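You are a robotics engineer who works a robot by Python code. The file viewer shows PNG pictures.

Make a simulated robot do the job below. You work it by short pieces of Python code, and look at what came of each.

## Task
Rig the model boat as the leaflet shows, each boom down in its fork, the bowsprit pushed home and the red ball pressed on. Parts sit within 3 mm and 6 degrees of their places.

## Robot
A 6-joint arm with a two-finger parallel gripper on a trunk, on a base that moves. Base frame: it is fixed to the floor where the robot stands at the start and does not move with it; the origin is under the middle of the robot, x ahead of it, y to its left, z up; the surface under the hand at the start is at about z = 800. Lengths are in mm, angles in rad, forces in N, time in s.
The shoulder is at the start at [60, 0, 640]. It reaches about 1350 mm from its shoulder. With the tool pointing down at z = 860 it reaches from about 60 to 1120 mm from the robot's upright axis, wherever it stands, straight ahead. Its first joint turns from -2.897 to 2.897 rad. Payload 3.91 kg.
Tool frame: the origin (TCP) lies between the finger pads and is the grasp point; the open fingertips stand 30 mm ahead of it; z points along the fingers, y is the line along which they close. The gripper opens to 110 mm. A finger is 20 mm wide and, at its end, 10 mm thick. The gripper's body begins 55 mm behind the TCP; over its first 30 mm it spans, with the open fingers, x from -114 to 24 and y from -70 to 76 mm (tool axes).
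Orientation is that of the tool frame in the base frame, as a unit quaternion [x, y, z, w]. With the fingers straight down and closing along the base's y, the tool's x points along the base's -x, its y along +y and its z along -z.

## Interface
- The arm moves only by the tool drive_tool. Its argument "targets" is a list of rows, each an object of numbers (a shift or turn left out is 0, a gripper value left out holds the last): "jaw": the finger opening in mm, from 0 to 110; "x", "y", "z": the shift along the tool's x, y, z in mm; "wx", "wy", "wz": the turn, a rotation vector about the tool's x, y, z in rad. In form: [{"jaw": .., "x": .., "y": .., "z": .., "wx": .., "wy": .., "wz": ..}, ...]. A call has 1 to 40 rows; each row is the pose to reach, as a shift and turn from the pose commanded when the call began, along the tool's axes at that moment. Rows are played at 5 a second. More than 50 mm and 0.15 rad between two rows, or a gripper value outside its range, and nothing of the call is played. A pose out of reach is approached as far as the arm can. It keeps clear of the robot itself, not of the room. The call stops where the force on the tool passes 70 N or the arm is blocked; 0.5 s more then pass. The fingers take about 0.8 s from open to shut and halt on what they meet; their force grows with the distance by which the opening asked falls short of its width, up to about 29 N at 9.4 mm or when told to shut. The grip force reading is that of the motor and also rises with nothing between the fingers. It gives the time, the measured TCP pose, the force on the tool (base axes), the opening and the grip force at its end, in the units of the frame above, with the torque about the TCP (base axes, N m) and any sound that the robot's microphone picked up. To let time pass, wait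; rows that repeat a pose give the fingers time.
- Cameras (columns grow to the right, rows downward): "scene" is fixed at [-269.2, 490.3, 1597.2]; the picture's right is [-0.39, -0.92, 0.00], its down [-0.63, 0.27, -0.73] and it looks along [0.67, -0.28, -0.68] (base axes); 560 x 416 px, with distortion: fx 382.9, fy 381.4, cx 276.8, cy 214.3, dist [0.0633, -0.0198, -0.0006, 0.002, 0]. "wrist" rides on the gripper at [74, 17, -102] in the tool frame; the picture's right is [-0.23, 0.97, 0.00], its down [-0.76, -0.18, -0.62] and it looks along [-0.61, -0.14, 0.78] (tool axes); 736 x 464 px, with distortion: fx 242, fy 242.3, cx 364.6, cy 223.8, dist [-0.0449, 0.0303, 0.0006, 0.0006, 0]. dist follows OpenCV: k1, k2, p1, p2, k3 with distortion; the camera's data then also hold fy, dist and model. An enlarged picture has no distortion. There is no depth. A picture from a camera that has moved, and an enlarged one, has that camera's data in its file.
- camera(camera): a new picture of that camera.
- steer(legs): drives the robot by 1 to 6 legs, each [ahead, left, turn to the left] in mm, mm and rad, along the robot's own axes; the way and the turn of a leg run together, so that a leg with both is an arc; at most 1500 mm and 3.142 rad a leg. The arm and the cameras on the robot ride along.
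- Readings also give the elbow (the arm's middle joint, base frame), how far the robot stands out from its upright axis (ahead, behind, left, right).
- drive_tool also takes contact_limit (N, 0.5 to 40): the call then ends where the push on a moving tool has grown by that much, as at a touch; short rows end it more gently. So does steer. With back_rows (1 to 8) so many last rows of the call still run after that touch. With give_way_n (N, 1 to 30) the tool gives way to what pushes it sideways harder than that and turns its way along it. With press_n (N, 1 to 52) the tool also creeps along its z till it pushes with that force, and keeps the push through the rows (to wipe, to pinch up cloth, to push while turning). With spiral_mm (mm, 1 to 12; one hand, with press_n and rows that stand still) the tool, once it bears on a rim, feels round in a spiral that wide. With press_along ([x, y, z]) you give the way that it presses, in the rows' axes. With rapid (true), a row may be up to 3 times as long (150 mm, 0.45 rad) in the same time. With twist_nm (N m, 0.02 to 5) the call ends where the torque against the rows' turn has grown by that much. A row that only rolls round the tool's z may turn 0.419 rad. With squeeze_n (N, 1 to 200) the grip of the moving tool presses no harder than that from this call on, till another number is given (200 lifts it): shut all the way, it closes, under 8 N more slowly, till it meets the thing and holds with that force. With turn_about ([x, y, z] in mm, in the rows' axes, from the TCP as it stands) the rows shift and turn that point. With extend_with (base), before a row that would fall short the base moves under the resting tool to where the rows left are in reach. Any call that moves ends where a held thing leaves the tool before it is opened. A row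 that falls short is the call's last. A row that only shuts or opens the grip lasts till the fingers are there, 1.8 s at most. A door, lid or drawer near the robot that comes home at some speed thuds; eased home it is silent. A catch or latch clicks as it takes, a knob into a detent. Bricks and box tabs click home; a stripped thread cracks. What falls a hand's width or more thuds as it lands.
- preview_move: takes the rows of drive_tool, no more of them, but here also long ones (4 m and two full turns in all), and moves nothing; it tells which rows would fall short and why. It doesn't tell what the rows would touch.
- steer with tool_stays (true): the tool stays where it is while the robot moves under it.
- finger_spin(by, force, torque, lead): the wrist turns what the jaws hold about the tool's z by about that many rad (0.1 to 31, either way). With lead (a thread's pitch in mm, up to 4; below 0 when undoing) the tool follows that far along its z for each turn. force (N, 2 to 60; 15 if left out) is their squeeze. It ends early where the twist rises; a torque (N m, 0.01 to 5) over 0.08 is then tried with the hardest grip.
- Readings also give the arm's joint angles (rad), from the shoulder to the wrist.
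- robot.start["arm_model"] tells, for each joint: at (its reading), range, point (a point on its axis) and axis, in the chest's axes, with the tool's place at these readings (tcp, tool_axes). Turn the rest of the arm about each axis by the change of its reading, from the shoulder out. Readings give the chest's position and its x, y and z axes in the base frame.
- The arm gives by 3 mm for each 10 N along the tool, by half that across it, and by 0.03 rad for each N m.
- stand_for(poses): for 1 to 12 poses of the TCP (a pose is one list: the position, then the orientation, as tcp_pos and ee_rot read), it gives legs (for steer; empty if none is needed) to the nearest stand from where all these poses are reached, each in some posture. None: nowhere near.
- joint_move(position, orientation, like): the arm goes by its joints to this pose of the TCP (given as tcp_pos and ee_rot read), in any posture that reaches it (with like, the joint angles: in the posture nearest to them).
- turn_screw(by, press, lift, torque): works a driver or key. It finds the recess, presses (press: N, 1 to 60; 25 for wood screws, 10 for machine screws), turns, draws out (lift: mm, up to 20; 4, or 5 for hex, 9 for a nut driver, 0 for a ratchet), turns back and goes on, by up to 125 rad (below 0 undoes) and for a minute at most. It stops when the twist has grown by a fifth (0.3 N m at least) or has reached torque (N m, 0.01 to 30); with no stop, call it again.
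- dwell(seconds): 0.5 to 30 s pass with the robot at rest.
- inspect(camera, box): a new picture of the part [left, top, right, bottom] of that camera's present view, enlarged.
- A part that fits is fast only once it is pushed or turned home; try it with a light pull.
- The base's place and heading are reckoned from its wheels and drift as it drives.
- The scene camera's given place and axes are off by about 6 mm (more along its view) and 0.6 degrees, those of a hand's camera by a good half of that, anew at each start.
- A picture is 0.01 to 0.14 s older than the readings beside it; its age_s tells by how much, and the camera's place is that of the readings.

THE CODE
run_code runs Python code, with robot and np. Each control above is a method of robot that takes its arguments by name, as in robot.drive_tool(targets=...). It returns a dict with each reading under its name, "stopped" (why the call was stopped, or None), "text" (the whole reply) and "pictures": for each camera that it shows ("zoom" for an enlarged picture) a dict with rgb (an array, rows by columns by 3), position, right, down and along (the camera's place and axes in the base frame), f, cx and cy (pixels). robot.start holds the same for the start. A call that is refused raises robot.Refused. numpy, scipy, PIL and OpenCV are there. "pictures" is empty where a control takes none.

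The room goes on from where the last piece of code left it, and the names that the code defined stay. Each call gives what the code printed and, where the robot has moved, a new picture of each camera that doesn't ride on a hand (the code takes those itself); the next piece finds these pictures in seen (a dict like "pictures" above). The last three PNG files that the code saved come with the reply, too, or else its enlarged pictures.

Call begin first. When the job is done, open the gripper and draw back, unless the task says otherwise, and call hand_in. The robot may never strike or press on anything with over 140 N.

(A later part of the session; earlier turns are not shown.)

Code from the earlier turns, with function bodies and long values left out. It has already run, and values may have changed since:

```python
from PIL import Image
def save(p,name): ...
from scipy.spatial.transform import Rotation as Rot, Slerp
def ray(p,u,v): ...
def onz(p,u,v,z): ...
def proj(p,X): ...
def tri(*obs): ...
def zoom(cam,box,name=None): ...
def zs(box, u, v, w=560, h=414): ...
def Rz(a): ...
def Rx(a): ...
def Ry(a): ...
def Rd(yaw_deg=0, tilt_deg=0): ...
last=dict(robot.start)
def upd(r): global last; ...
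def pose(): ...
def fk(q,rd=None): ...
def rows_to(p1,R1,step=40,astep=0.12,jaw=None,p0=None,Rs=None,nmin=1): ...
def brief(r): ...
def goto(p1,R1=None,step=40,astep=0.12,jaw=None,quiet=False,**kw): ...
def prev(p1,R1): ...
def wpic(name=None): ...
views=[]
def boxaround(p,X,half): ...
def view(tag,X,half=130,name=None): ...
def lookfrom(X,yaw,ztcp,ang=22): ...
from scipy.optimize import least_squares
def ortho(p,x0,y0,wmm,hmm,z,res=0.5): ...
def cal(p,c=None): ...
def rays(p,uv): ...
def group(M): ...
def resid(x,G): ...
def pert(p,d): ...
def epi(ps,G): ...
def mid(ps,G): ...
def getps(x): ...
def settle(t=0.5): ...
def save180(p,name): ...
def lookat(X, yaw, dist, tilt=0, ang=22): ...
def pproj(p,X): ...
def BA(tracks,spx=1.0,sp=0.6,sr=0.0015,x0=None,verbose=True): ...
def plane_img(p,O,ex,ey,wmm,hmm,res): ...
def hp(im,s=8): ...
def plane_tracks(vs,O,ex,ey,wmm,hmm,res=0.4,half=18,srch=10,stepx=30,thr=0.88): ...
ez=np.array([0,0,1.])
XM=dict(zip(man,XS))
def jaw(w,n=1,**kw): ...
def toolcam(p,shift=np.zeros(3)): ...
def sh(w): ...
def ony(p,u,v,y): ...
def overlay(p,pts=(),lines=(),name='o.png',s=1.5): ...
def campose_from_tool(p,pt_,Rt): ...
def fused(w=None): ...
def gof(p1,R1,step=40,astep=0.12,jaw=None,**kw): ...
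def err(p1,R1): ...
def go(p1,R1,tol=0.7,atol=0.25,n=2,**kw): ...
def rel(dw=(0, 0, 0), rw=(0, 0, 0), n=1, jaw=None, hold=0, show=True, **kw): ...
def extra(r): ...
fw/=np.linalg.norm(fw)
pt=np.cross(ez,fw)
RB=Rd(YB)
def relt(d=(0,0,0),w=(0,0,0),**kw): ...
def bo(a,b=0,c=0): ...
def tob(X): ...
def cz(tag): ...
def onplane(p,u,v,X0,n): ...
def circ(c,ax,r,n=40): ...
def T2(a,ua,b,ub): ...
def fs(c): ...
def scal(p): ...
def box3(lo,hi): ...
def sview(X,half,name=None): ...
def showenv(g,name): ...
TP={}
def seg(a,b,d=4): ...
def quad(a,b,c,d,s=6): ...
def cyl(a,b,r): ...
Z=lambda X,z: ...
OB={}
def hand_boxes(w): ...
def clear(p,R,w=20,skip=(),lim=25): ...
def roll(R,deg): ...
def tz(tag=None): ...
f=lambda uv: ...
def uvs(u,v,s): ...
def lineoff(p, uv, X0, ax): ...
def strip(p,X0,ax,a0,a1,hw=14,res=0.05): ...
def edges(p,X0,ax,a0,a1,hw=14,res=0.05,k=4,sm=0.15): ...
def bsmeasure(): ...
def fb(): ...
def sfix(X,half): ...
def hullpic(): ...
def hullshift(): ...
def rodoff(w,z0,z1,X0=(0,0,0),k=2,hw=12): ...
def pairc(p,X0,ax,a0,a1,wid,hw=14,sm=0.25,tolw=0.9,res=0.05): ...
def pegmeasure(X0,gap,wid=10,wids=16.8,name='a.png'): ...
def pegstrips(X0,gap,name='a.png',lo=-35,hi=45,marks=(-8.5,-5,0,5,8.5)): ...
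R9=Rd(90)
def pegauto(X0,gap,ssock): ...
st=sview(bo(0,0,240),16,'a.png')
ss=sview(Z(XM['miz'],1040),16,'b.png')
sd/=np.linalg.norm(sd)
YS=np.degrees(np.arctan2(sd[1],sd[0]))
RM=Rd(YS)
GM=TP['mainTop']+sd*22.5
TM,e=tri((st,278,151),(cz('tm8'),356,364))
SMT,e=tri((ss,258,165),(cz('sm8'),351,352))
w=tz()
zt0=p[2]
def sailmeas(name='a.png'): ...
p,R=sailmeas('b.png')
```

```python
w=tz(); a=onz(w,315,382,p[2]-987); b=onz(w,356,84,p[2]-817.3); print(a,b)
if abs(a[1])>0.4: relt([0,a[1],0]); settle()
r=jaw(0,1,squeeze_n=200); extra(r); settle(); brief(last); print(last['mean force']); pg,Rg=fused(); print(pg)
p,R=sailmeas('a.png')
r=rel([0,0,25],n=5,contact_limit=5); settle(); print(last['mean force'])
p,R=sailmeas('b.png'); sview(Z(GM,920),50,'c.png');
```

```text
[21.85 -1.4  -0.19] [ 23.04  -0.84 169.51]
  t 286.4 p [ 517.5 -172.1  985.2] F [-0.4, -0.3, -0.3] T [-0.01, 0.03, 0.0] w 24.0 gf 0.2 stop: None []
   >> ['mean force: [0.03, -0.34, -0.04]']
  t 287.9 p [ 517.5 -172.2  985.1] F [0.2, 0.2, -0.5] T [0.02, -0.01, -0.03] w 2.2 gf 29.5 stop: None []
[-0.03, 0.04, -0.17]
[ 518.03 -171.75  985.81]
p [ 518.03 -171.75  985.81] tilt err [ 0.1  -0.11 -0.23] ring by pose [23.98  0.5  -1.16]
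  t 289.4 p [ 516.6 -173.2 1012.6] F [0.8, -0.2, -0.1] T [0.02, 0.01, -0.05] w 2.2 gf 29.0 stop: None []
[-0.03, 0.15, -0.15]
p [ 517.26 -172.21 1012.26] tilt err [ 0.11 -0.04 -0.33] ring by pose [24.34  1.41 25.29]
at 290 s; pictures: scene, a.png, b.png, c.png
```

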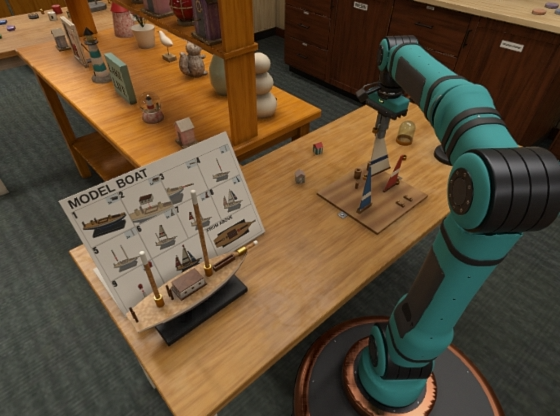

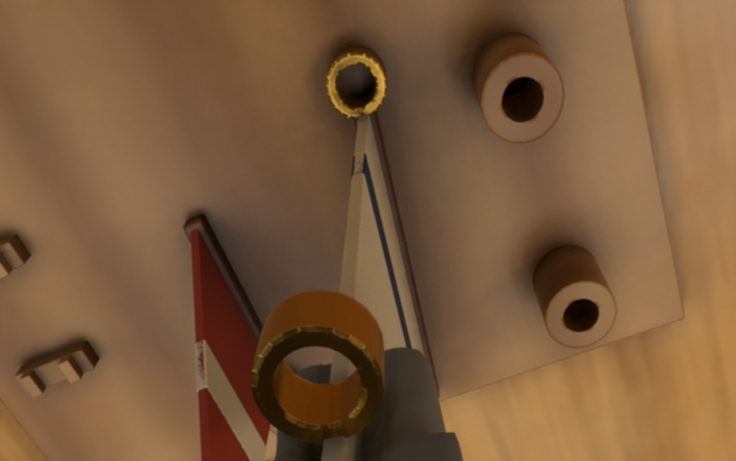

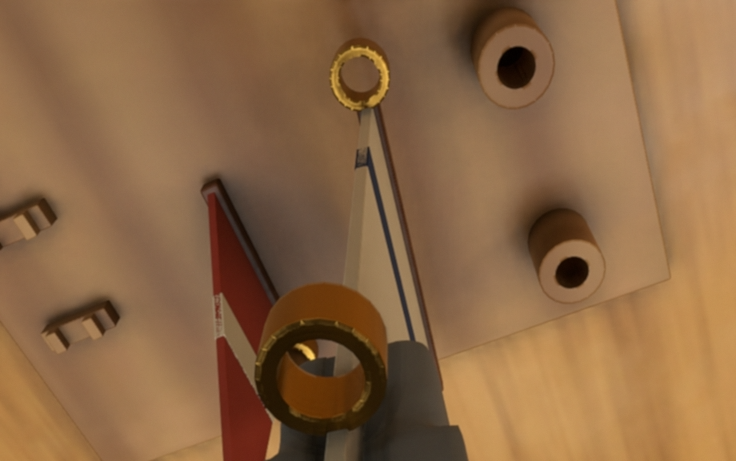

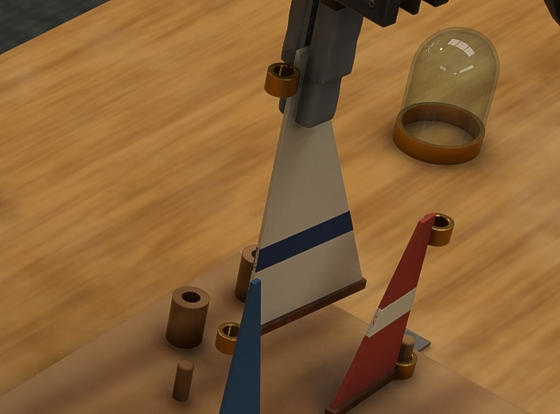

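```python
w=tz(); RU=onz(w,321,376,-1.2); RL=onz(w,360,78,168.5); print(RU,RL)
ax_=(RL-RU)/np.linalg.norm(RL-RU); RLb=RL+ax_*9.8
def align(R,axt,target=np.array([0,0,-1.])):
    a=R@axt; v=np.cross(a,target); return Rot.from_rotvec(v/np.linalg.norm(v)*np.arcsin(np.linalg.norm(v))).as_matrix()@R
RBm=align(RB,ax_)
pM=TM+[0,0,20]-RBm@RLb; print(pM)
rel([0,0,220],n=7)
prev(pM+[0,0,20],RBm) if False else None
gof([470,0,1330],Rd(0),step=30,astep=0.1)
gof([400,200,1345],RBm,step=30,astep=0.1)
gof(pM+[0,0,15],RBm,step=30)
go(pM,RBm,n=2,step=10); print(last['joint angles'])
p,R=fused(); view('ms5',p+R@RL,half=62,name='a.png'); sv=sview(TM+[0,0,15],20,'b.png')
```

```text
[22.57 -0.29 -1.2 ] [ 23.56   0.51 168.5 ]
[ 295.93  438.62 1327.64]
  t 291.8 p [ 519.3 -170.5 1230.3] F [0.6, -0.5, -0.6] T [0.05, -0.02, 0.0] w 2.2 gf 29.2 stop: None []
Traceback (most recent call last):
  File "code73", line 13, in <module>
    go(pM,RBm,n=2,step=10); print(last['joint angles'])
    ~~^^^^^^^^^^^^^^^^^^^^
  File "code25", line 12, in go
    r=gof(p1,R1,**kw)
  File "code25", line 5, in gof
    assert len(rows)<=40
           ^^^^^^^^^^^^^
AssertionError
at 297 s; pictures: scene
```

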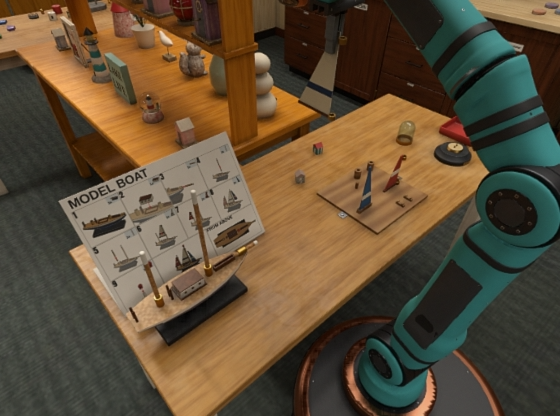

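```python
print(last['text'])
def ik(pT,RT,q0=None,rd=None):
    q0=np.array(last['joint angles'] if q0 is None else q0,float); idx=[0,1,3,4,5,6]
    def f(x):
        q=np.zeros(7);q[idx]=x; p,R,_=fk(q,rd); return np.r_[p-pT,200*Rot.from_matrix(R@RT.T).as_rotvec()]
    s=least_squares(f,q0[idx]); q=np.zeros(7);q[idx]=s.x; return q,round(s.cost,3)
print(ik(pM,RBm,[-1,-0.1,0,1.3,0,1.9,-0.8]))
```

```text
t: 297.2
tcp_pos: [441.5, 61.8, 1314.9]
ee_rot: [-0.18, 0.984, 0.0, 0.018]
wrist_force: [0.1, -0.6, 0.5]
wrist_torque: [0.01, -0.02, 0.01]
grip_width: 2.2
finger_force: 28.8
joint angles: [-0.159, -0.227, 0.0, 1.318, 0.003, 2.011, -0.202]
elbow: [-26.8, -14.4, 1231.5]
out of reach, approached as far as the arm can: row 3 (row 3: joint 5 at its end (1 is at the shoulder); short by 28.0 mm and 0.105 rad)
joints allow a turn about the tool's z of: [2.443, -2.094]
robot x, y, heading: [-3.2, -0.7, -0.0]
stands out: [551.0, 305.0, 305.0, 305.0]
chest position: [61.4, 1.0, 638.3]
chest axes: [[1.0, 0.0, -0.0016], [0.0, 1.0, -0.0001], [0.0016, 0.0001, 1.0]]
(array([-1.07, -0.02,  0.  ,  1.1 ,  0.  ,  2.06, -0.82]), np.float64(0.0))
at 297 s; pictures: none, as the robot has not moved
```

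```python
def gof(p1,R1,step=40,astep=0.12,jaw=None,**kw):
    p0,Rs=fused()
    rows=rows_to(p1,R1,step,astep,jaw,p0=p0,Rs=Rs)
    assert len(rows)<=40
    r=upd(robot.drive_tool(targets=rows,**kw))
    if r['stopped']: brief(r)
    if 'out of reach' in r['text']: extra(r); raise RuntimeError('fell short')
    return r
rad=TM*[1,1,0]-[61,0,0]; rad/=np.linalg.norm(rad)
def leaned(R,deg): return Rot.from_rotvec(np.cross(rad,ez)*np.radians(deg)).as_matrix()@R
for deg in (3,4,5):
    for gap in (15,5,-10,-20):
        Rl=leaned(RBm,deg); pl=TM+[0,0,gap]-Rl@RLb
        print(deg,gap,pl,Rl[:,2]@rad,ik(pl,Rl,[-1,-0.1,0,1.3,0,1.9,-0.8])[0][5])
for gap in (-10,-20,-30,-40): print(0,gap,ik(TM+[0,0,gap]-RBm@RLb,RBm,[-1,-0.1,0,1.3,0,1.9,-0.8])[0][5])
```

```text
3 15 [ 291.23  430.53 1323.17] 0.05972699918906231 1.992293379225973
3 5 [ 291.23  430.53 1313.17] 0.05972699918906231 1.9706817928227318
3 -10 [ 291.23  430.53 1298.17] 0.05972699918906231 1.9390302607791408
3 -20 [ 291.23  430.53 1288.17] 0.05972699918906231 1.9183764891617106
4 15 [ 289.66  427.82 1323.24] 0.07713913875059011 1.9742653489609119
4 5 [ 289.66  427.82 1313.24] 0.07713913875059011 1.9528147218595004
4 -10 [ 289.66  427.82 1298.24] 0.07713913875059011 1.9213781526515745
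4 -20 [ 289.66  427.82 1288.24] 0.07713913875059011 1.9008527350211646
5 15 [ 288.09  425.12 1323.26] 0.09452778098319088 1.9561569507372305
5 5 [ 288.09  425.12 1313.26] 0.09452778098319088 1.9348661180721178
5 -10 [ 288.09  425.12 1298.26] 0.09452778098319088 1.9036434545955574
5 -20 [ 288.09  425.12 1288.26] 0.09452778098319088 1.8832460264434303
0 -10 1.991475210446299
0 -20 1.970435118744632
0 -30 1.9497413728142536
0 -40 1.92935798057941
at 297 s; pictures: none, as the robot has not moved
```

```python
Rl=leaned(RBm,3.5); pl=TM+[0,0,14]-Rl@RLb
gof([440,120,1270],Rd(40),step=30,astep=0.1)
gof([400,200,1270],RBm,step=30,astep=0.1)
print(ik(pl-pt*60+fw*30,leaned(RBm,5))[0])
gof(pl-pt*60+fw*30,leaned(RBm,5),step=30); settle(); print(err(pl-pt*60+fw*30,leaned(RBm,5)))
go(pl,Rl,n=1,step=10); print(last['joint angles'])
p,R=fused(); view('ms5',p+R@RL,half=62,name='a.png'); sv=sview(TM+[0,0,15],20,'b.png')
```

```text
[-1.12 -0.18  0.    1.27 -0.    1.96 -0.77]
(array([-2.99, -3.94,  0.35]), array([0.23, 0.05, 0.11]))
  at [ 289.67  429.01 1322.49] err [ 0.78  0.17 -0.28] [ 0.16  0.14 -0.45] F [-0.29, 0.0, -0.2] w 2.2
[-1.084, -0.068, 0.0, 1.159, -0.005, 1.983, -0.815]
at 309 s; pictures: scene, a.png, b.png
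```

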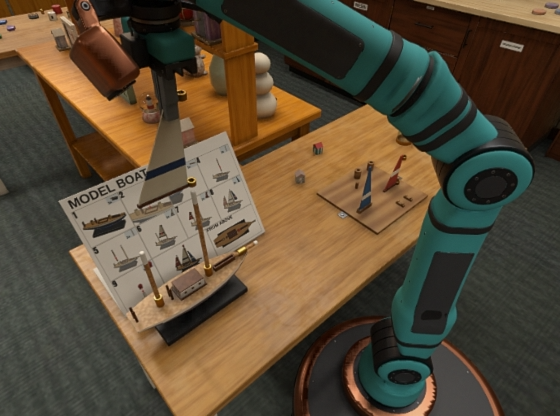

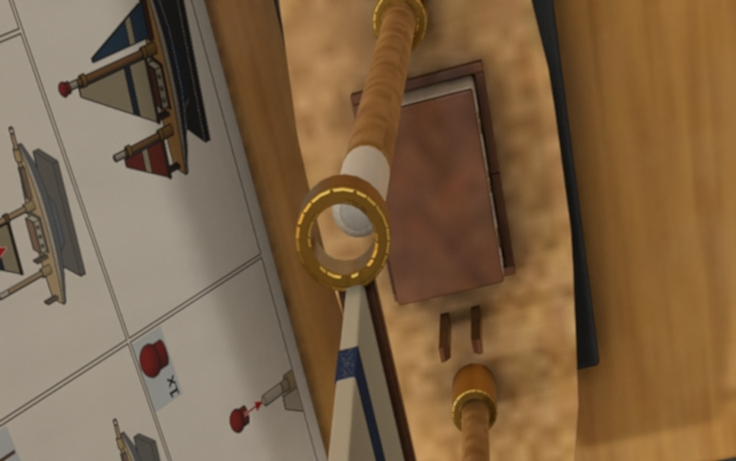

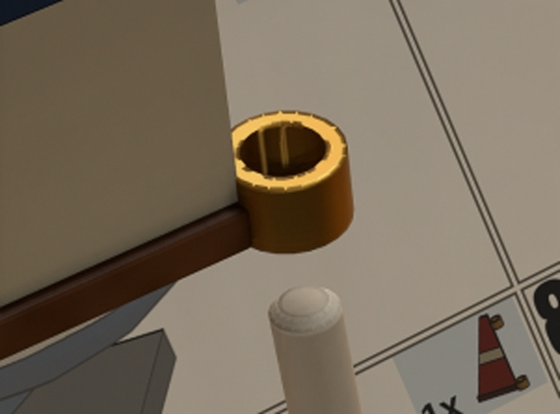

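```python
def ringoff(wr,wm,sr,sm_,h=9.8):
    cw=cal(views[-1]['z']); p,R=fused()
    Xr,e1=tri((cw,*wr),(sv,*sr)); Xm,e2=tri((cw,*wm),(sv,*sm_)); Xb=Xr+R@ax_*h
    d=Xm-Xb; print('ring',Xr,e1,'mast',Xm,e2,'need',d,'boat',round(d@fw,2),round(d@pt,2),'by pose',TM-(p+R@RLb)); return d
d=ringoff((343,238),(356,213),(283,151),(304,301))
rel(d*[1,1,0]+ez*(d[2]+4),n=4,contact_limit=1.5); settle()
p,R=fused(); view('ms6',p+R@RL,half=62,name='a.png'); sv=sview(TM+[0,0,8],20,'b.png')
```

```text
ring [ 303.4   415.88 1154.59] [0.51, 0.51] mast [ 302.31  417.39 1130.02] [0.2, 0.2] need [ -1.41   1.01 -14.78] boat -1.4 -1.02 by pose [  0.25   0.58 -14.34]
  t 310.0 p [ 286.1  429.8 1313. ] F [-0.3, -0.3, -0.4] T [0.0, 0.01, -0.02] w 2.2 gf 29.1 stop: None []
at 310 s; pictures: scene, a.png, b.png
```

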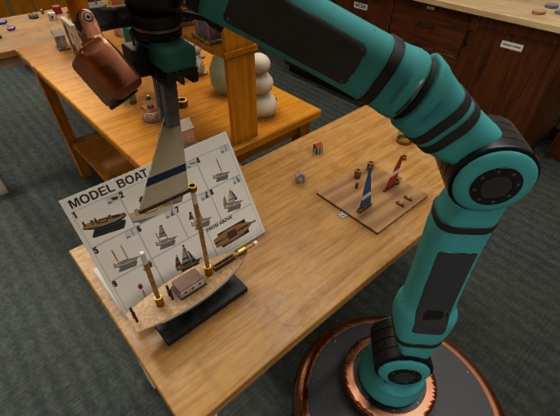

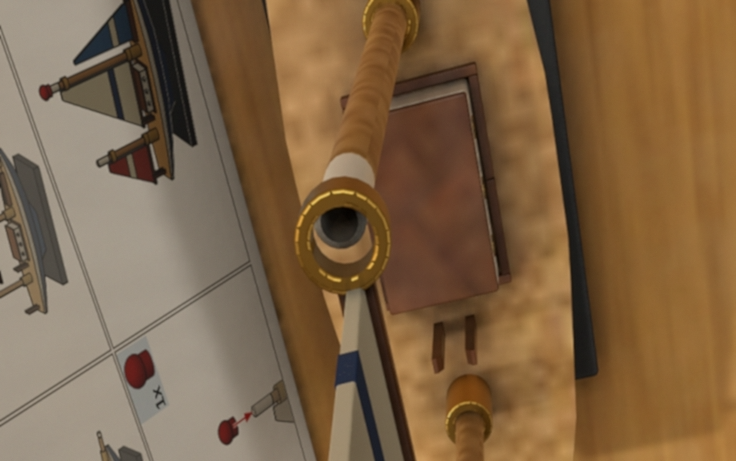

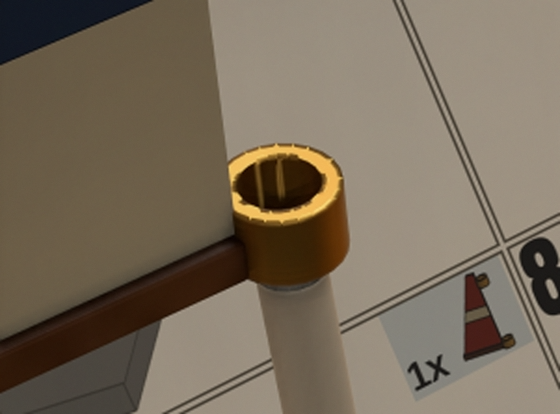

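```python
Xm0=np.array([302.31,417.39,1130.02])
d=ringoff((343,241),(341,222),(279,183),tuple(pproj(sv,Xm0)[0]))
if np.linalg.norm(d[:2])<1.6:
    r=rel(d*[0.7,0.7,0]+ez*-3,n=3,contact_limit=1.5)
    r=rel(ez*-17,n=12,contact_limit=2); settle(); print(fb(),last['wrist_torque'])
    p,R=fused(); view('ms7',p+R@RL,half=62,name='a.png'); sv=sview(TM+[0,0,-5],20,'b.png')
```

```text
ring [ 301.51  417.34 1144.04] [0.18, 0.18] mast [ 302.74  417.71 1129.87] [0.39, 0.39] need [ 0.9  -0.13 -4.39] boat 0.4 0.81 by pose [ 2.5  -0.72 -4.85]
  t 311.6 p [ 287.6  429.1 1308.5] F [-0.7, 0.7, 0.0] T [0.0, 0.01, -0.01] w 2.2 gf 29.5 stop: None []
  t 314.4 p [ 286.7  428.3 1293.5] F [-0.6, 0.3, 0.3] T [0.0, 0.0, 0.01] w 2.2 gf 28.8 stop: None []
[-0.14 -0.05 -0.08] [-0.03, -0.03, -0.02]
at 315 s; pictures: scene, a.png, b.png
```

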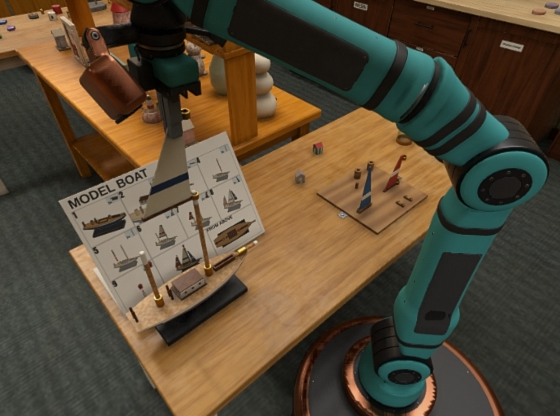

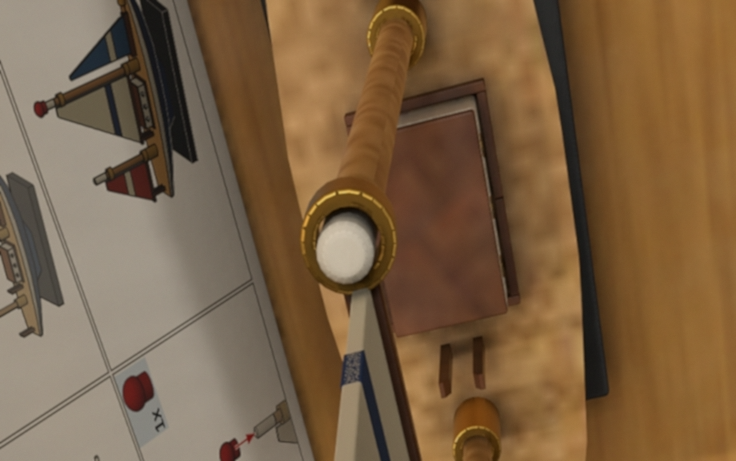

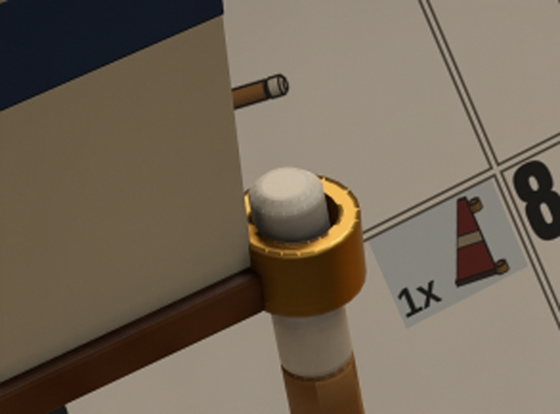

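```python
p,R=fused(); ringw=p+R@((RL+RLb)/2); print(ringw)
tgt=Z((ringw+TM)/2,ringw[2]-35)-RBm@((RL+RLb)/2)
r=gof(tgt,RBm,step=4,astep=0.01,contact_limit=3); settle(); print(fb(),last['wrist_torque'],err(tgt,RBm))
if not r['stopped']:
    p,R=fused()
    tgt=Z(TM,1129.5+20)-RBm@RU
    r=gof(tgt,RBm,step=6,contact_limit=3); settle(); print(fb(),last['wrist_torque'],err(tgt,RBm))
    p,R=fused(); view('ms8',p+R@(RU+[0,0,15]),half=62,name='a.png'); sv=sview(TM+[0,0,8],20,'b.png')
```

```text
[ 299.98  416.36 1118.93]
[ 0.19 -0.01 -0.28] [-0.03, -0.04, -0.06] (array([-1.79,  0.18,  1.15]), array([-0.17,  0.02, -0.05]))
[ 0.03  0.09 -0.24] [0.03, -0.01, 0.01] (array([ 0.96, -0.47, -1.  ]), array([ 0.42, -0.28,  0.56]))
at 324 s; pictures: scene, a.png, b.png
```

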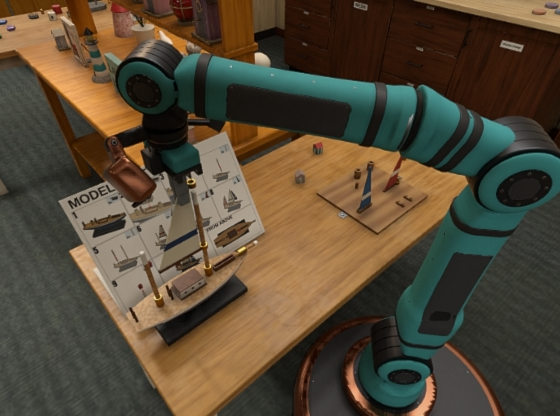

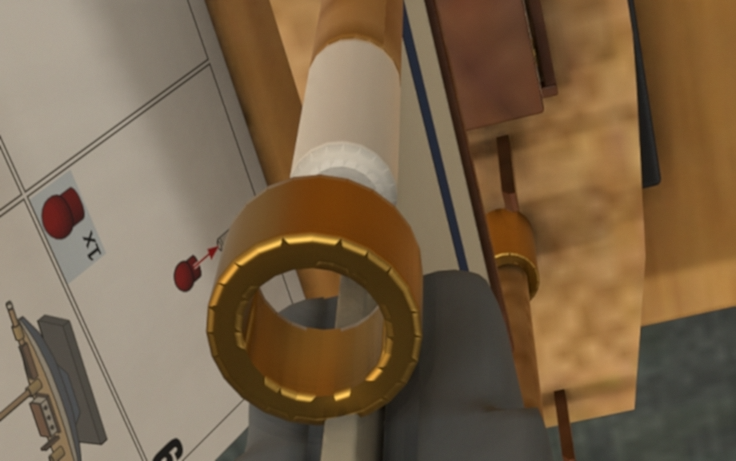

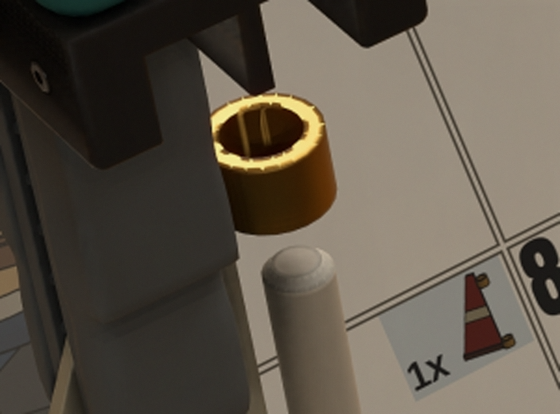

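```python
d=ringoff((314,329),(343,201),(262,131),(296,261))
r=rel(d*[1,1,0]+ez*(d[2]+3),n=4,contact_limit=2); settle(); print(fb())
p,R=fused(); view('ms9',p+R@(RU+[0,0,10]),half=62,name='a.png'); sv=sview(TM+[0,0,5],20,'b.png')
```

```text
ring [ 302.72  417.48 1151.77] [0.52, 0.52] mast [ 301.45  416.38 1129.87] [0.62, 0.62] need [ -1.22  -1.02 -12.1 ] boat 0.59 -1.48 by pose [  2.03   0.89 158.09]
  t 324.9 p [ 293.9  439.  1140.1] F [-0.4, -0.3, 0.0] T [0.01, 0.03, -0.02] w 2.2 gf 28.4 stop: None []
[-0.04  0.29 -0.22]
at 325 s; pictures: scene, a.png, b.png
```

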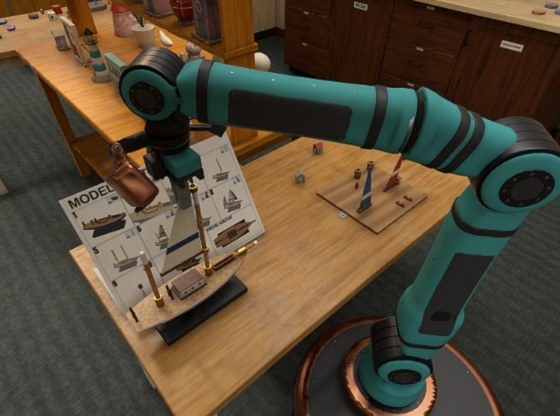

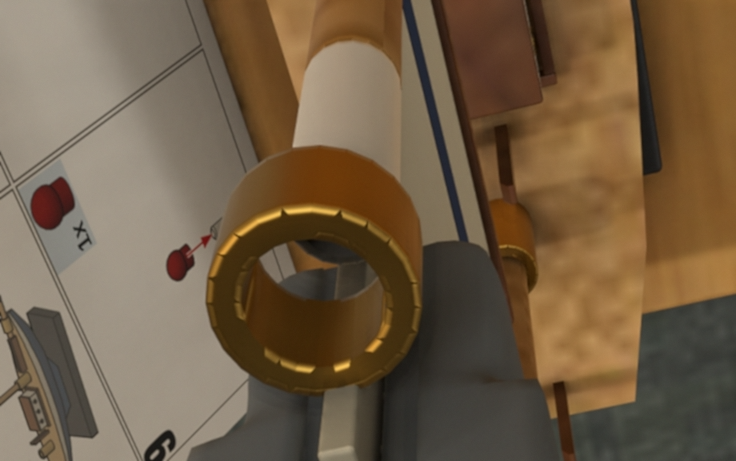

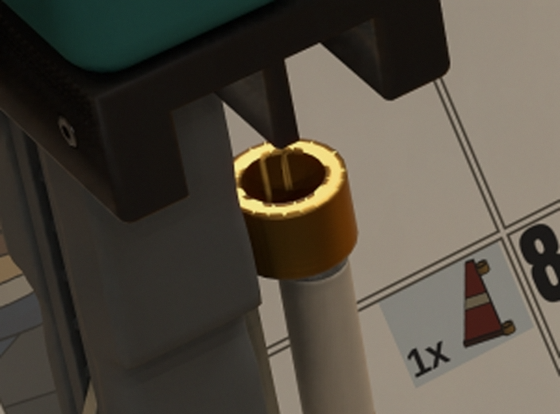

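```python
def upoff(Xring_tool,s_ring_uv,wr,lo=(-26,-16),name='a.png'):
    p,R=fused(); cw=cal(views[-1]['z'])
    Xr,e=tri((cw,*wr),(sv,*s_ring_uv)); N=[];D=[];ims=[]
    for c,uv in((cw,wr),(sv,s_ring_uv)):
        o,dd=ray(c,*uv); X0=o+dd*((Xr-o)@dd)
        a,wa,n=pairc(c,X0,ez,lo[0]-10,lo[1]-10,10.1,tolw=0.7,sm=.15); N.append(n[:2]);D.append(a)
        im=strip(c,X0,ez,-55,20,res=0.08)[0].copy()
        for o_,col in((a-wa/2,(0,255,255)),(a+wa/2,(0,255,255)),(-8.6,(0,255,0)),(8.6,(0,255,0))): im[int(round((o_+14)/0.08)),::8]=col
        ims.append(im)
    Image.fromarray(np.vstack(ims)).save(name)
    d=np.r_[np.linalg.solve(np.array(N),np.array(D)),0]; print('ring',Xr,'D',np.array(D),'need',round(d@fw,2),round(d@pt,2)); return d
d=upoff(RU,(283,177),(314,300),lo=(-18,-10))
```

```text
ring [ 302.5   416.56 1141.68] D [ 6.93 -1.5 ] need -1.6 -6.85
at 325 s; pictures: a.png
```

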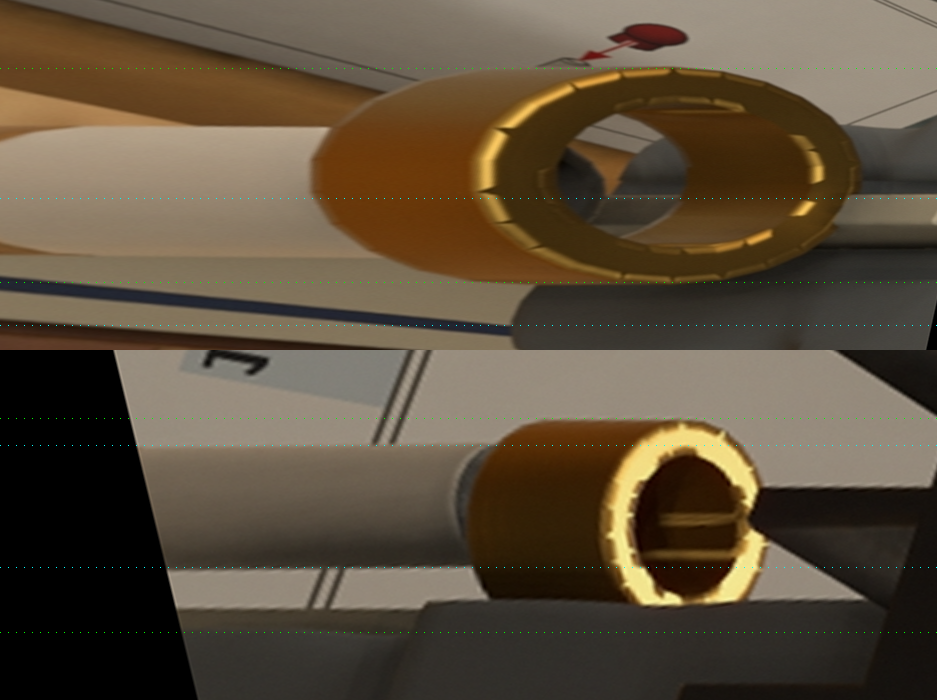

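```python
def pivot_top(d,L=170,dz=0,yaw=0,**kw):
    # move upper ring by d, keep lower ring
    rw=np.degrees(np.cross(ez,d)/L)+[0,0,yaw]; p,R=pose(); low=p+R@RL
    shift=np.cross(np.radians(rw),p-low)+ez*dz
    return rel(shift,rw,n=3,**kw)
pivot_top(fw*0.84+pt*-1.73,yaw=0.4,contact_limit=2); settle(); print(fb(),err(p,RBm)[1])
p,R=fused(); view('ms9',p+R@(RU+[0,0,10]),half=62,name='b.png'); sv=sview(TM+[0,0,5],20,'c.png')
def upstrips(Xt,s_uv,name='a.png'):
    p,R=fused(); cw=campose_from_tool(views[-1]['z'],p,R); Xw=p+R@Xt; ims=[]
    o,dd=ray(sv,*s_uv); Xs=o+dd*((Xw-o)@dd)
    for c,X0 in((cw,Xw),(sv,Xs)):
        im,_,n=strip(c,X0,ez,-55,20,res=0.08); im=im.copy(); print('n %.2f %.2f'%(n@fw,n@pt),edges(c,X0,ez,-40,-31,k=5)[0])
        for o_,col in((-5,(0,255,255)),(5,(0,255,255)),(-8.6,(0,255,0)),(8.6,(0,255,0))): im[int(round((o_+14)/0.08)),::8]=col
        ims.append(im)
    Image.fromarray(np.vstack(ims)).save(name)
upstrips(RU,tuple(pproj(sv,p+R@RU)[0]))
```

```text
t 326.5 p [ 291.6  435.3 1140.1] F [0.2, -0.1, -0.3] T [0.03, -0.01, -0.01] w 2.2 gf 28.3 stop: None []
[0.2  0.52 0.27] [-0.48  0.08  0.06]
n -0.39 -0.92 [(-2.95, 207), (9.55, 136), (10.65, 146), (12.6, 184), (13.6, 64)]
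n -0.90 0.43 [(-11.15, 103), (-10.45, 98), (-5.4, 88), (4.35, 284), (6.45, 259)]
at 327 s; pictures: scene, b.png, c.png, a.png
```

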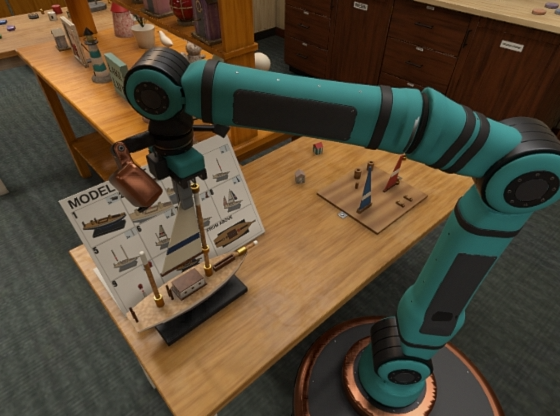

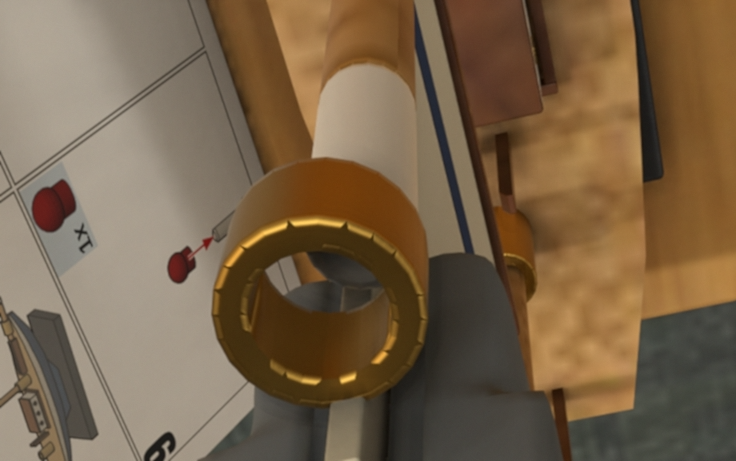

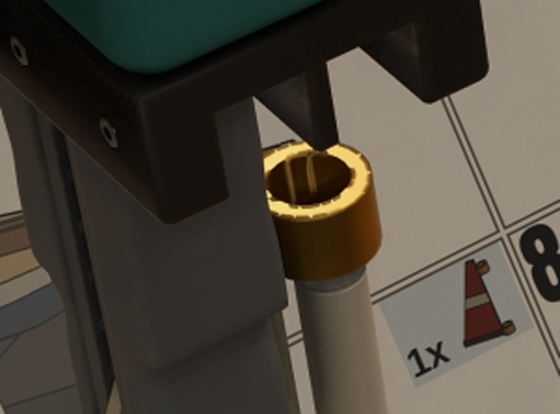

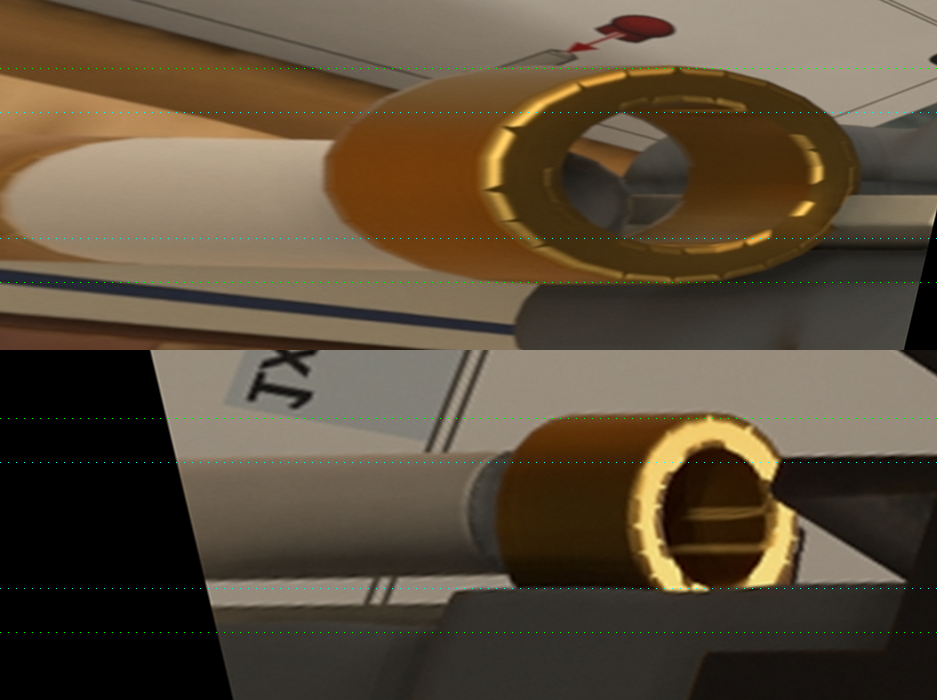

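```python
def rings():
    p,R=fused(); print('  upper',tob(p+R@RU),'lower',tob(p+R@RL),'boom end',tob(p+R@(RL+[-105,0,7])),'F',fb()); return p,R
rings()
X0m=np.array([302.3,417.3,0])
tgt=Z(X0m,1142)-RBm@RU
for i in range(3):
    e,a=err(tgt,RBm)
    rel(e*0.8*[1,1,0],a*0.6,n=2); settle(); p,R=rings()
    if abs(tob(p+R@RU)[:2]-[0.3,0.4]).max()<0.7 and abs(tob(p+R@RL)[:2]).max()<0.9: break
view('ms9',p+R@(RU+[0,0,10]),half=62); sv=sview(TM+[0,0,5],20)
upstrips(RU,tuple(pproj(sv,p+R@RU)[0]))
```

```text
upper [  2.    -3.35 260.29] lower [ 0.71 -2.68 90.59] boom end [-104.37   -2.5    85.  ] F [0.2  0.52 0.27]
  t 327.8 p [ 295.2  437.6 1139.2] F [-0.3, -0.1, -0.3] T [0.01, 0.0, 0.02] w 2.2 gf 29.0 stop: None []
  upper [  1.36   1.13 259.42] lower [ 0.14  1.66 89.72] boom end [-104.94    1.76   84.08] F [-0.24  0.08 -0.46]
  t 329.0 p [ 293.4  437.7 1140. ] F [-0.3, -1.1, 0.6] T [0.01, -0.04, 0.03] w 2.2 gf 29.1 stop: None []
  upper [  0.29  -1.26 260.06] lower [ 1.31 -0.87 90.36] boom end [-103.69   -0.79   83.34] F [-0.05  0.09 -0.3 ]
  t 330.0 p [ 294.4  439.2 1139.4] F [-0.4, 0.1, -1.6] T [-0.03, -0.02, 0.01] w 2.2 gf 29.4 stop: None []
  upper [  0.     0.39 260.51] lower [ 1.1   0.93 90.81] boom end [-103.9     1.03   83.74] F [ 0.15 -0.05 -0.13]
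n -0.40 -0.92 [(-6.4, 343), (3.85, 79), (9.7, 126), (10.7, 135), (12.7, 176)]
n -0.90 0.43 [(-13.75, 81), (-12.85, 54), (-4.2, 80), (5.55, 337), (7.25, 257)]
at 331 s; pictures: scene, a.png
```

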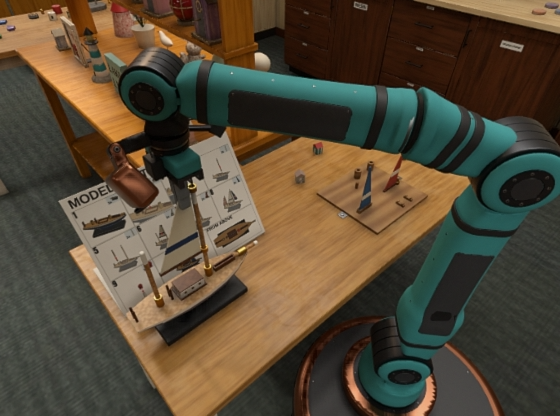

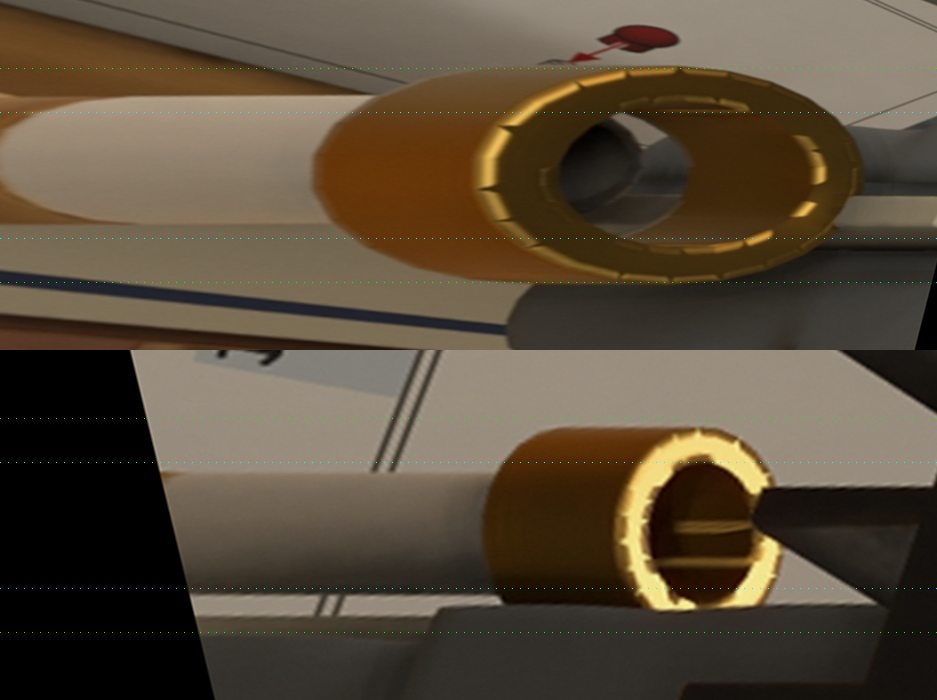

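```python
r=rel(ez*-18,n=14,contact_limit=2); settle(); p,R=rings()
view('ms10',p+R@(RU+[0,0,0]),half=62,name='a.png'); sv=sview(bo(-97,0,45),22,'b.png')
```

```text
t 333.9 p [ 293.7  440.5 1120.9] F [0.2, -0.1, -1.2] T [-0.01, 0.04, 0.0] w 2.2 gf 29.3 stop: None []
  upper [ -1.52   0.49 241.45] lower [-1.4  -0.34 71.74] boom end [-106.44   -0.39   65.28] F [-0.22 -0.1  -0.44]
at 335 s; pictures: scene, a.png, b.png
```

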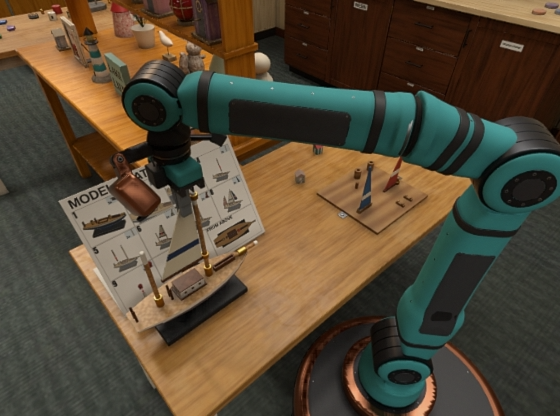

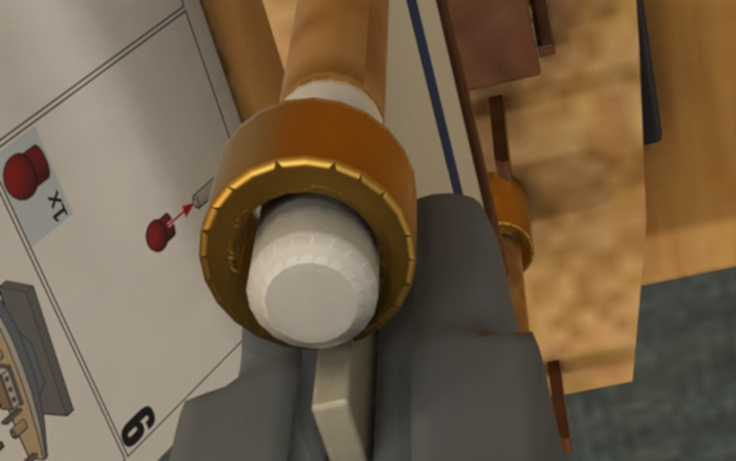

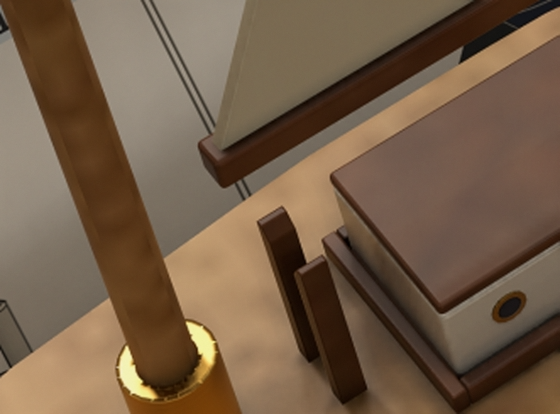

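```python
r=rel(ez*-20+fw*1.0,n=10,contact_limit=2); settle(); p,R=rings()
view('ms11',bo(-90,0,38),half=40,name='a.png'); sv=sview(bo(-97,0,38),16,'b.png')
```

```text
t 337.0 p [ 294.2  439.  1100.1] F [-0.2, 0.6, 0.5] T [-0.04, -0.02, 0.01] w 2.2 gf 28.8 stop: None []
  upper [ -0.49   0.16 221.45] lower [-0.43 -0.76 51.75] boom end [-105.47   -0.79   45.33] F [ 0.14 -0.02 -0.46]
at 337 s; pictures: scene, a.png, b.png
```

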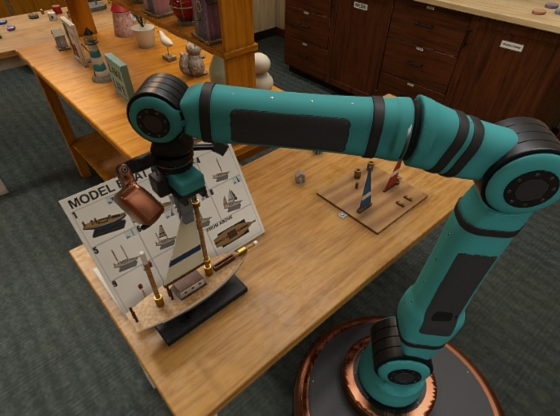

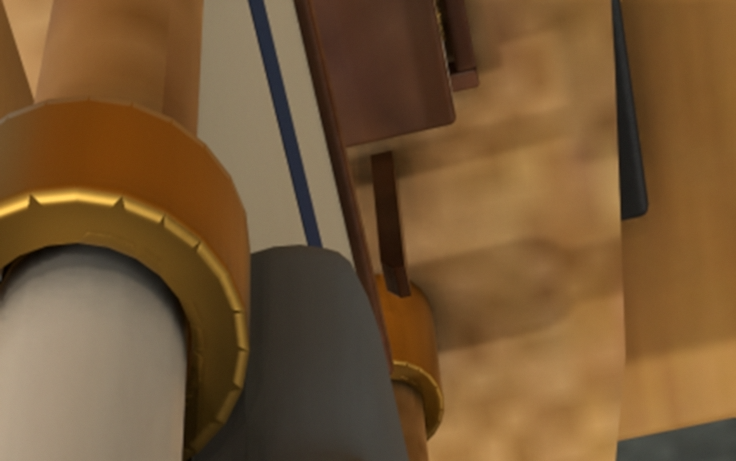

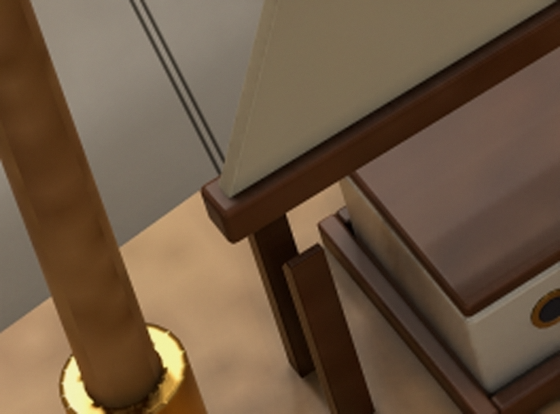

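```python
r=rel(ez*-19,n=16,contact_limit=3); extra(r); settle(); p,R=rings(); print(last['wrist_torque'])
sv=sview(bo(-50,0,35),36,'b.png'); view('ms12',p+R@(RU+[0,0,-10]),half=70,name='a.png');
```

```text
t 340.9 p [ 294.8  439.6 1086.7] F [-0.3, 0.3, 1.6] T [0.02, 0.12, 0.03] w 2.2 gf 28.7 stop: stopped in row 15: the force on the tool changed by as much as was asked; the commanded pose now lies on the row's line, as far along as the tool got []
   >> ["stopped in row 15: the force on the tool changed by as much as was asked; the commanded pose now lies on the row's line, as far along as the tool got"]
  upper [ -0.55   0.46 206.96] lower [-0.54  0.58 37.25] boom end [-105.58    0.39   30.86] F [-0.02 -0.64  1.34]
[-0.04, 0.14, 0.0]
at 341 s; pictures: scene, b.png, a.png
```

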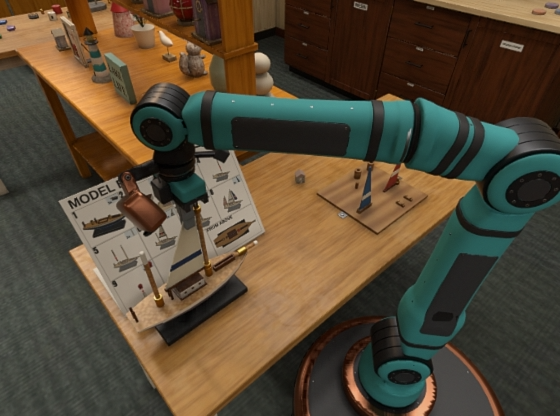

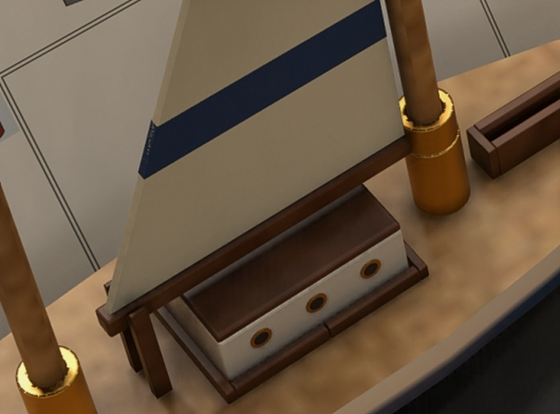

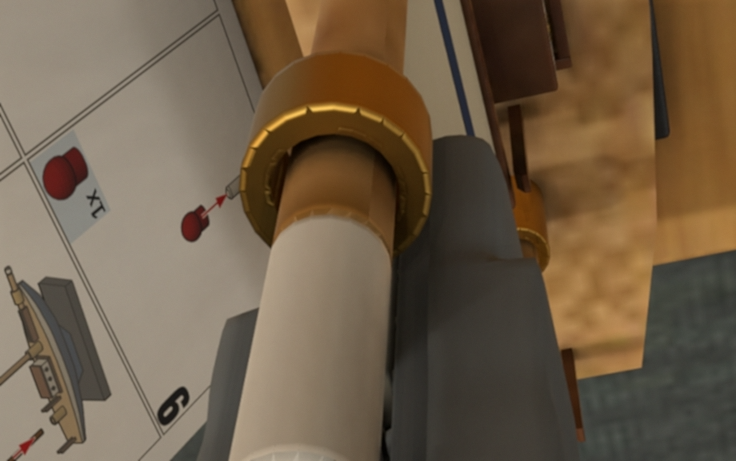

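```python
jaw(22,2); r=rel([0,0,30],n=5,contact_limit=3); r=rel([0,0,85],n=4); settle()
OB['mainsail']=np.vstack([quad(bo(-8,0,27),bo(-107,0,27),bo(-20,0,219),bo(-8,0,219)),cyl(bo(0,0,197),bo(0,0,207),9)])
sview(bo(-50,0,120),85,'a.png')
rd_=TP['redBoom']-TP['redLow']; rd_[2]=0; rd_/=np.linalg.norm(rd_); YR=np.degrees(np.arctan2(rd_[1],rd_[0])); print(YR)
RR=Rd(YR); GR=TP['redTop']+rd_*22.5
OB.pop('redsail'); print(clear(Z(GR,909),RR,22,lim=40),clear(Z(bo(-146.5),1009),RB,22,lim=40))
gof([400,150,1200],RB)
gof(Z(GR,1100),RR)
go(Z(GR,970),RR,n=2,step=20)
view('rs1',Z(GR,870),half=100,name='b.png'); sv=sview(Z(GR,870),32,'c.png')
```

```text
t 343.9 p [ 294.9  439.3 1117.5] F [0.2, 0.4, 0.2] T [0.0, -0.03, 0.0] w 22.3 gf 0.1 stop: None []
  t 345.1 p [ 294.5  441.4 1203.4] F [-0.1, 0.4, 0.0] T [0.03, 0.03, 0.0] w 22.3 gf 0.1 stop: None []
108.2520278584306
([], np.float64(879.0)) ([('short', 'finger+', 11.6), ('short', 'finger-', 11.6), ('short', 'body', 14.0), ('mainsail', 'cam', 19.8), ('short', 'cam', 39.0)], np.float64(979.0))
  at [ 474.19 -228.28  970.66] err [-0.38 -0.16 -0.66] [ 0.04 -0.18 -0.05] F [0.11, 0.01, -0.04] w 22.3
at 356 s; pictures: scene, a.png, b.png, c.png
```

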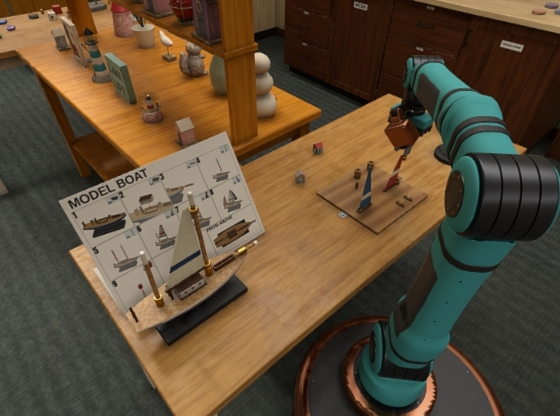

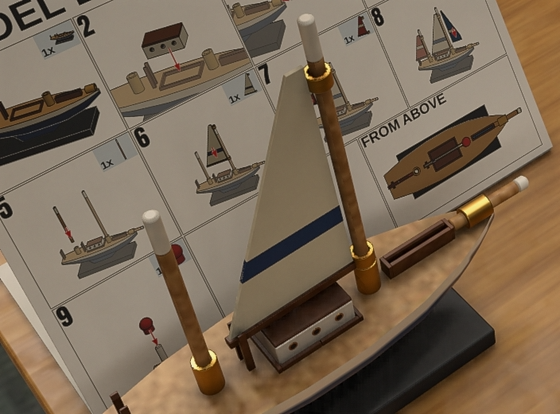

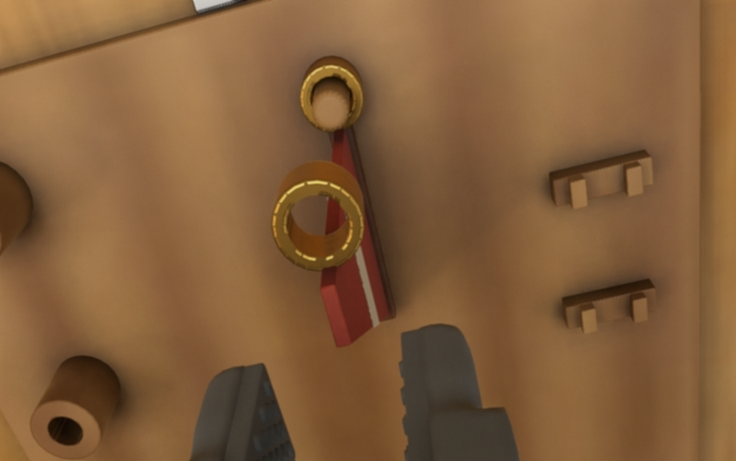

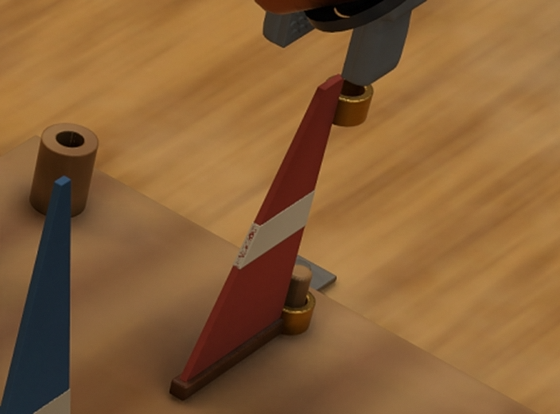

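```python
cw=cz('rs1'); pk,e=tri((cw,327,288),(sv,338,77)); pk2,e2=tri((cw,344,345),(sv,320,88)); print(pk,e,pk2,e2,tri((cw,318,225),(sv,353,88)))
p,R=fused(); w=tz(); hR=910.6
a=onz(w,318,225,p[2]-hR); b=onz(w,332,97,p[2]-817.3); print(a,b,onz(w,327,288,p[2]-921.5),onz(w,344,345,p[2]-921.5))
relt([a[0]-22.5,a[1],28],n=4,contact_limit=1.5); settle()
p,R=fused(); view('rs2',p+R@[15,0,50],half=90,name='a.png'); print(p,err(p,RR)[1],R.T@(TP['redTop']-p))
```

```text
[ 478.57 -240.14  923.55] [0.83, 0.83] [ 474.71 -229.47  924.24] [0.84, 0.84] (array([ 480.33, -249.11,  915.76]), [1.6, 1.6])
[19.9  -0.6  60.06] [ 21.12  -0.37 153.36] [12.   -0.58 49.16] [ 0.13 -0.38 49.16]
  t 357.1 p [ 472.4 -227.9  942.8] F [-0.7, -0.1, -0.4] T [0.0, 0.01, 0.01] w 22.3 gf 0.1 stop: None []
[ 472.95 -227.87  942.92] [-0.01 -0.31 -0.08] [23.38 -0.77 32.62]
at 358 s; pictures: scene, a.png
```

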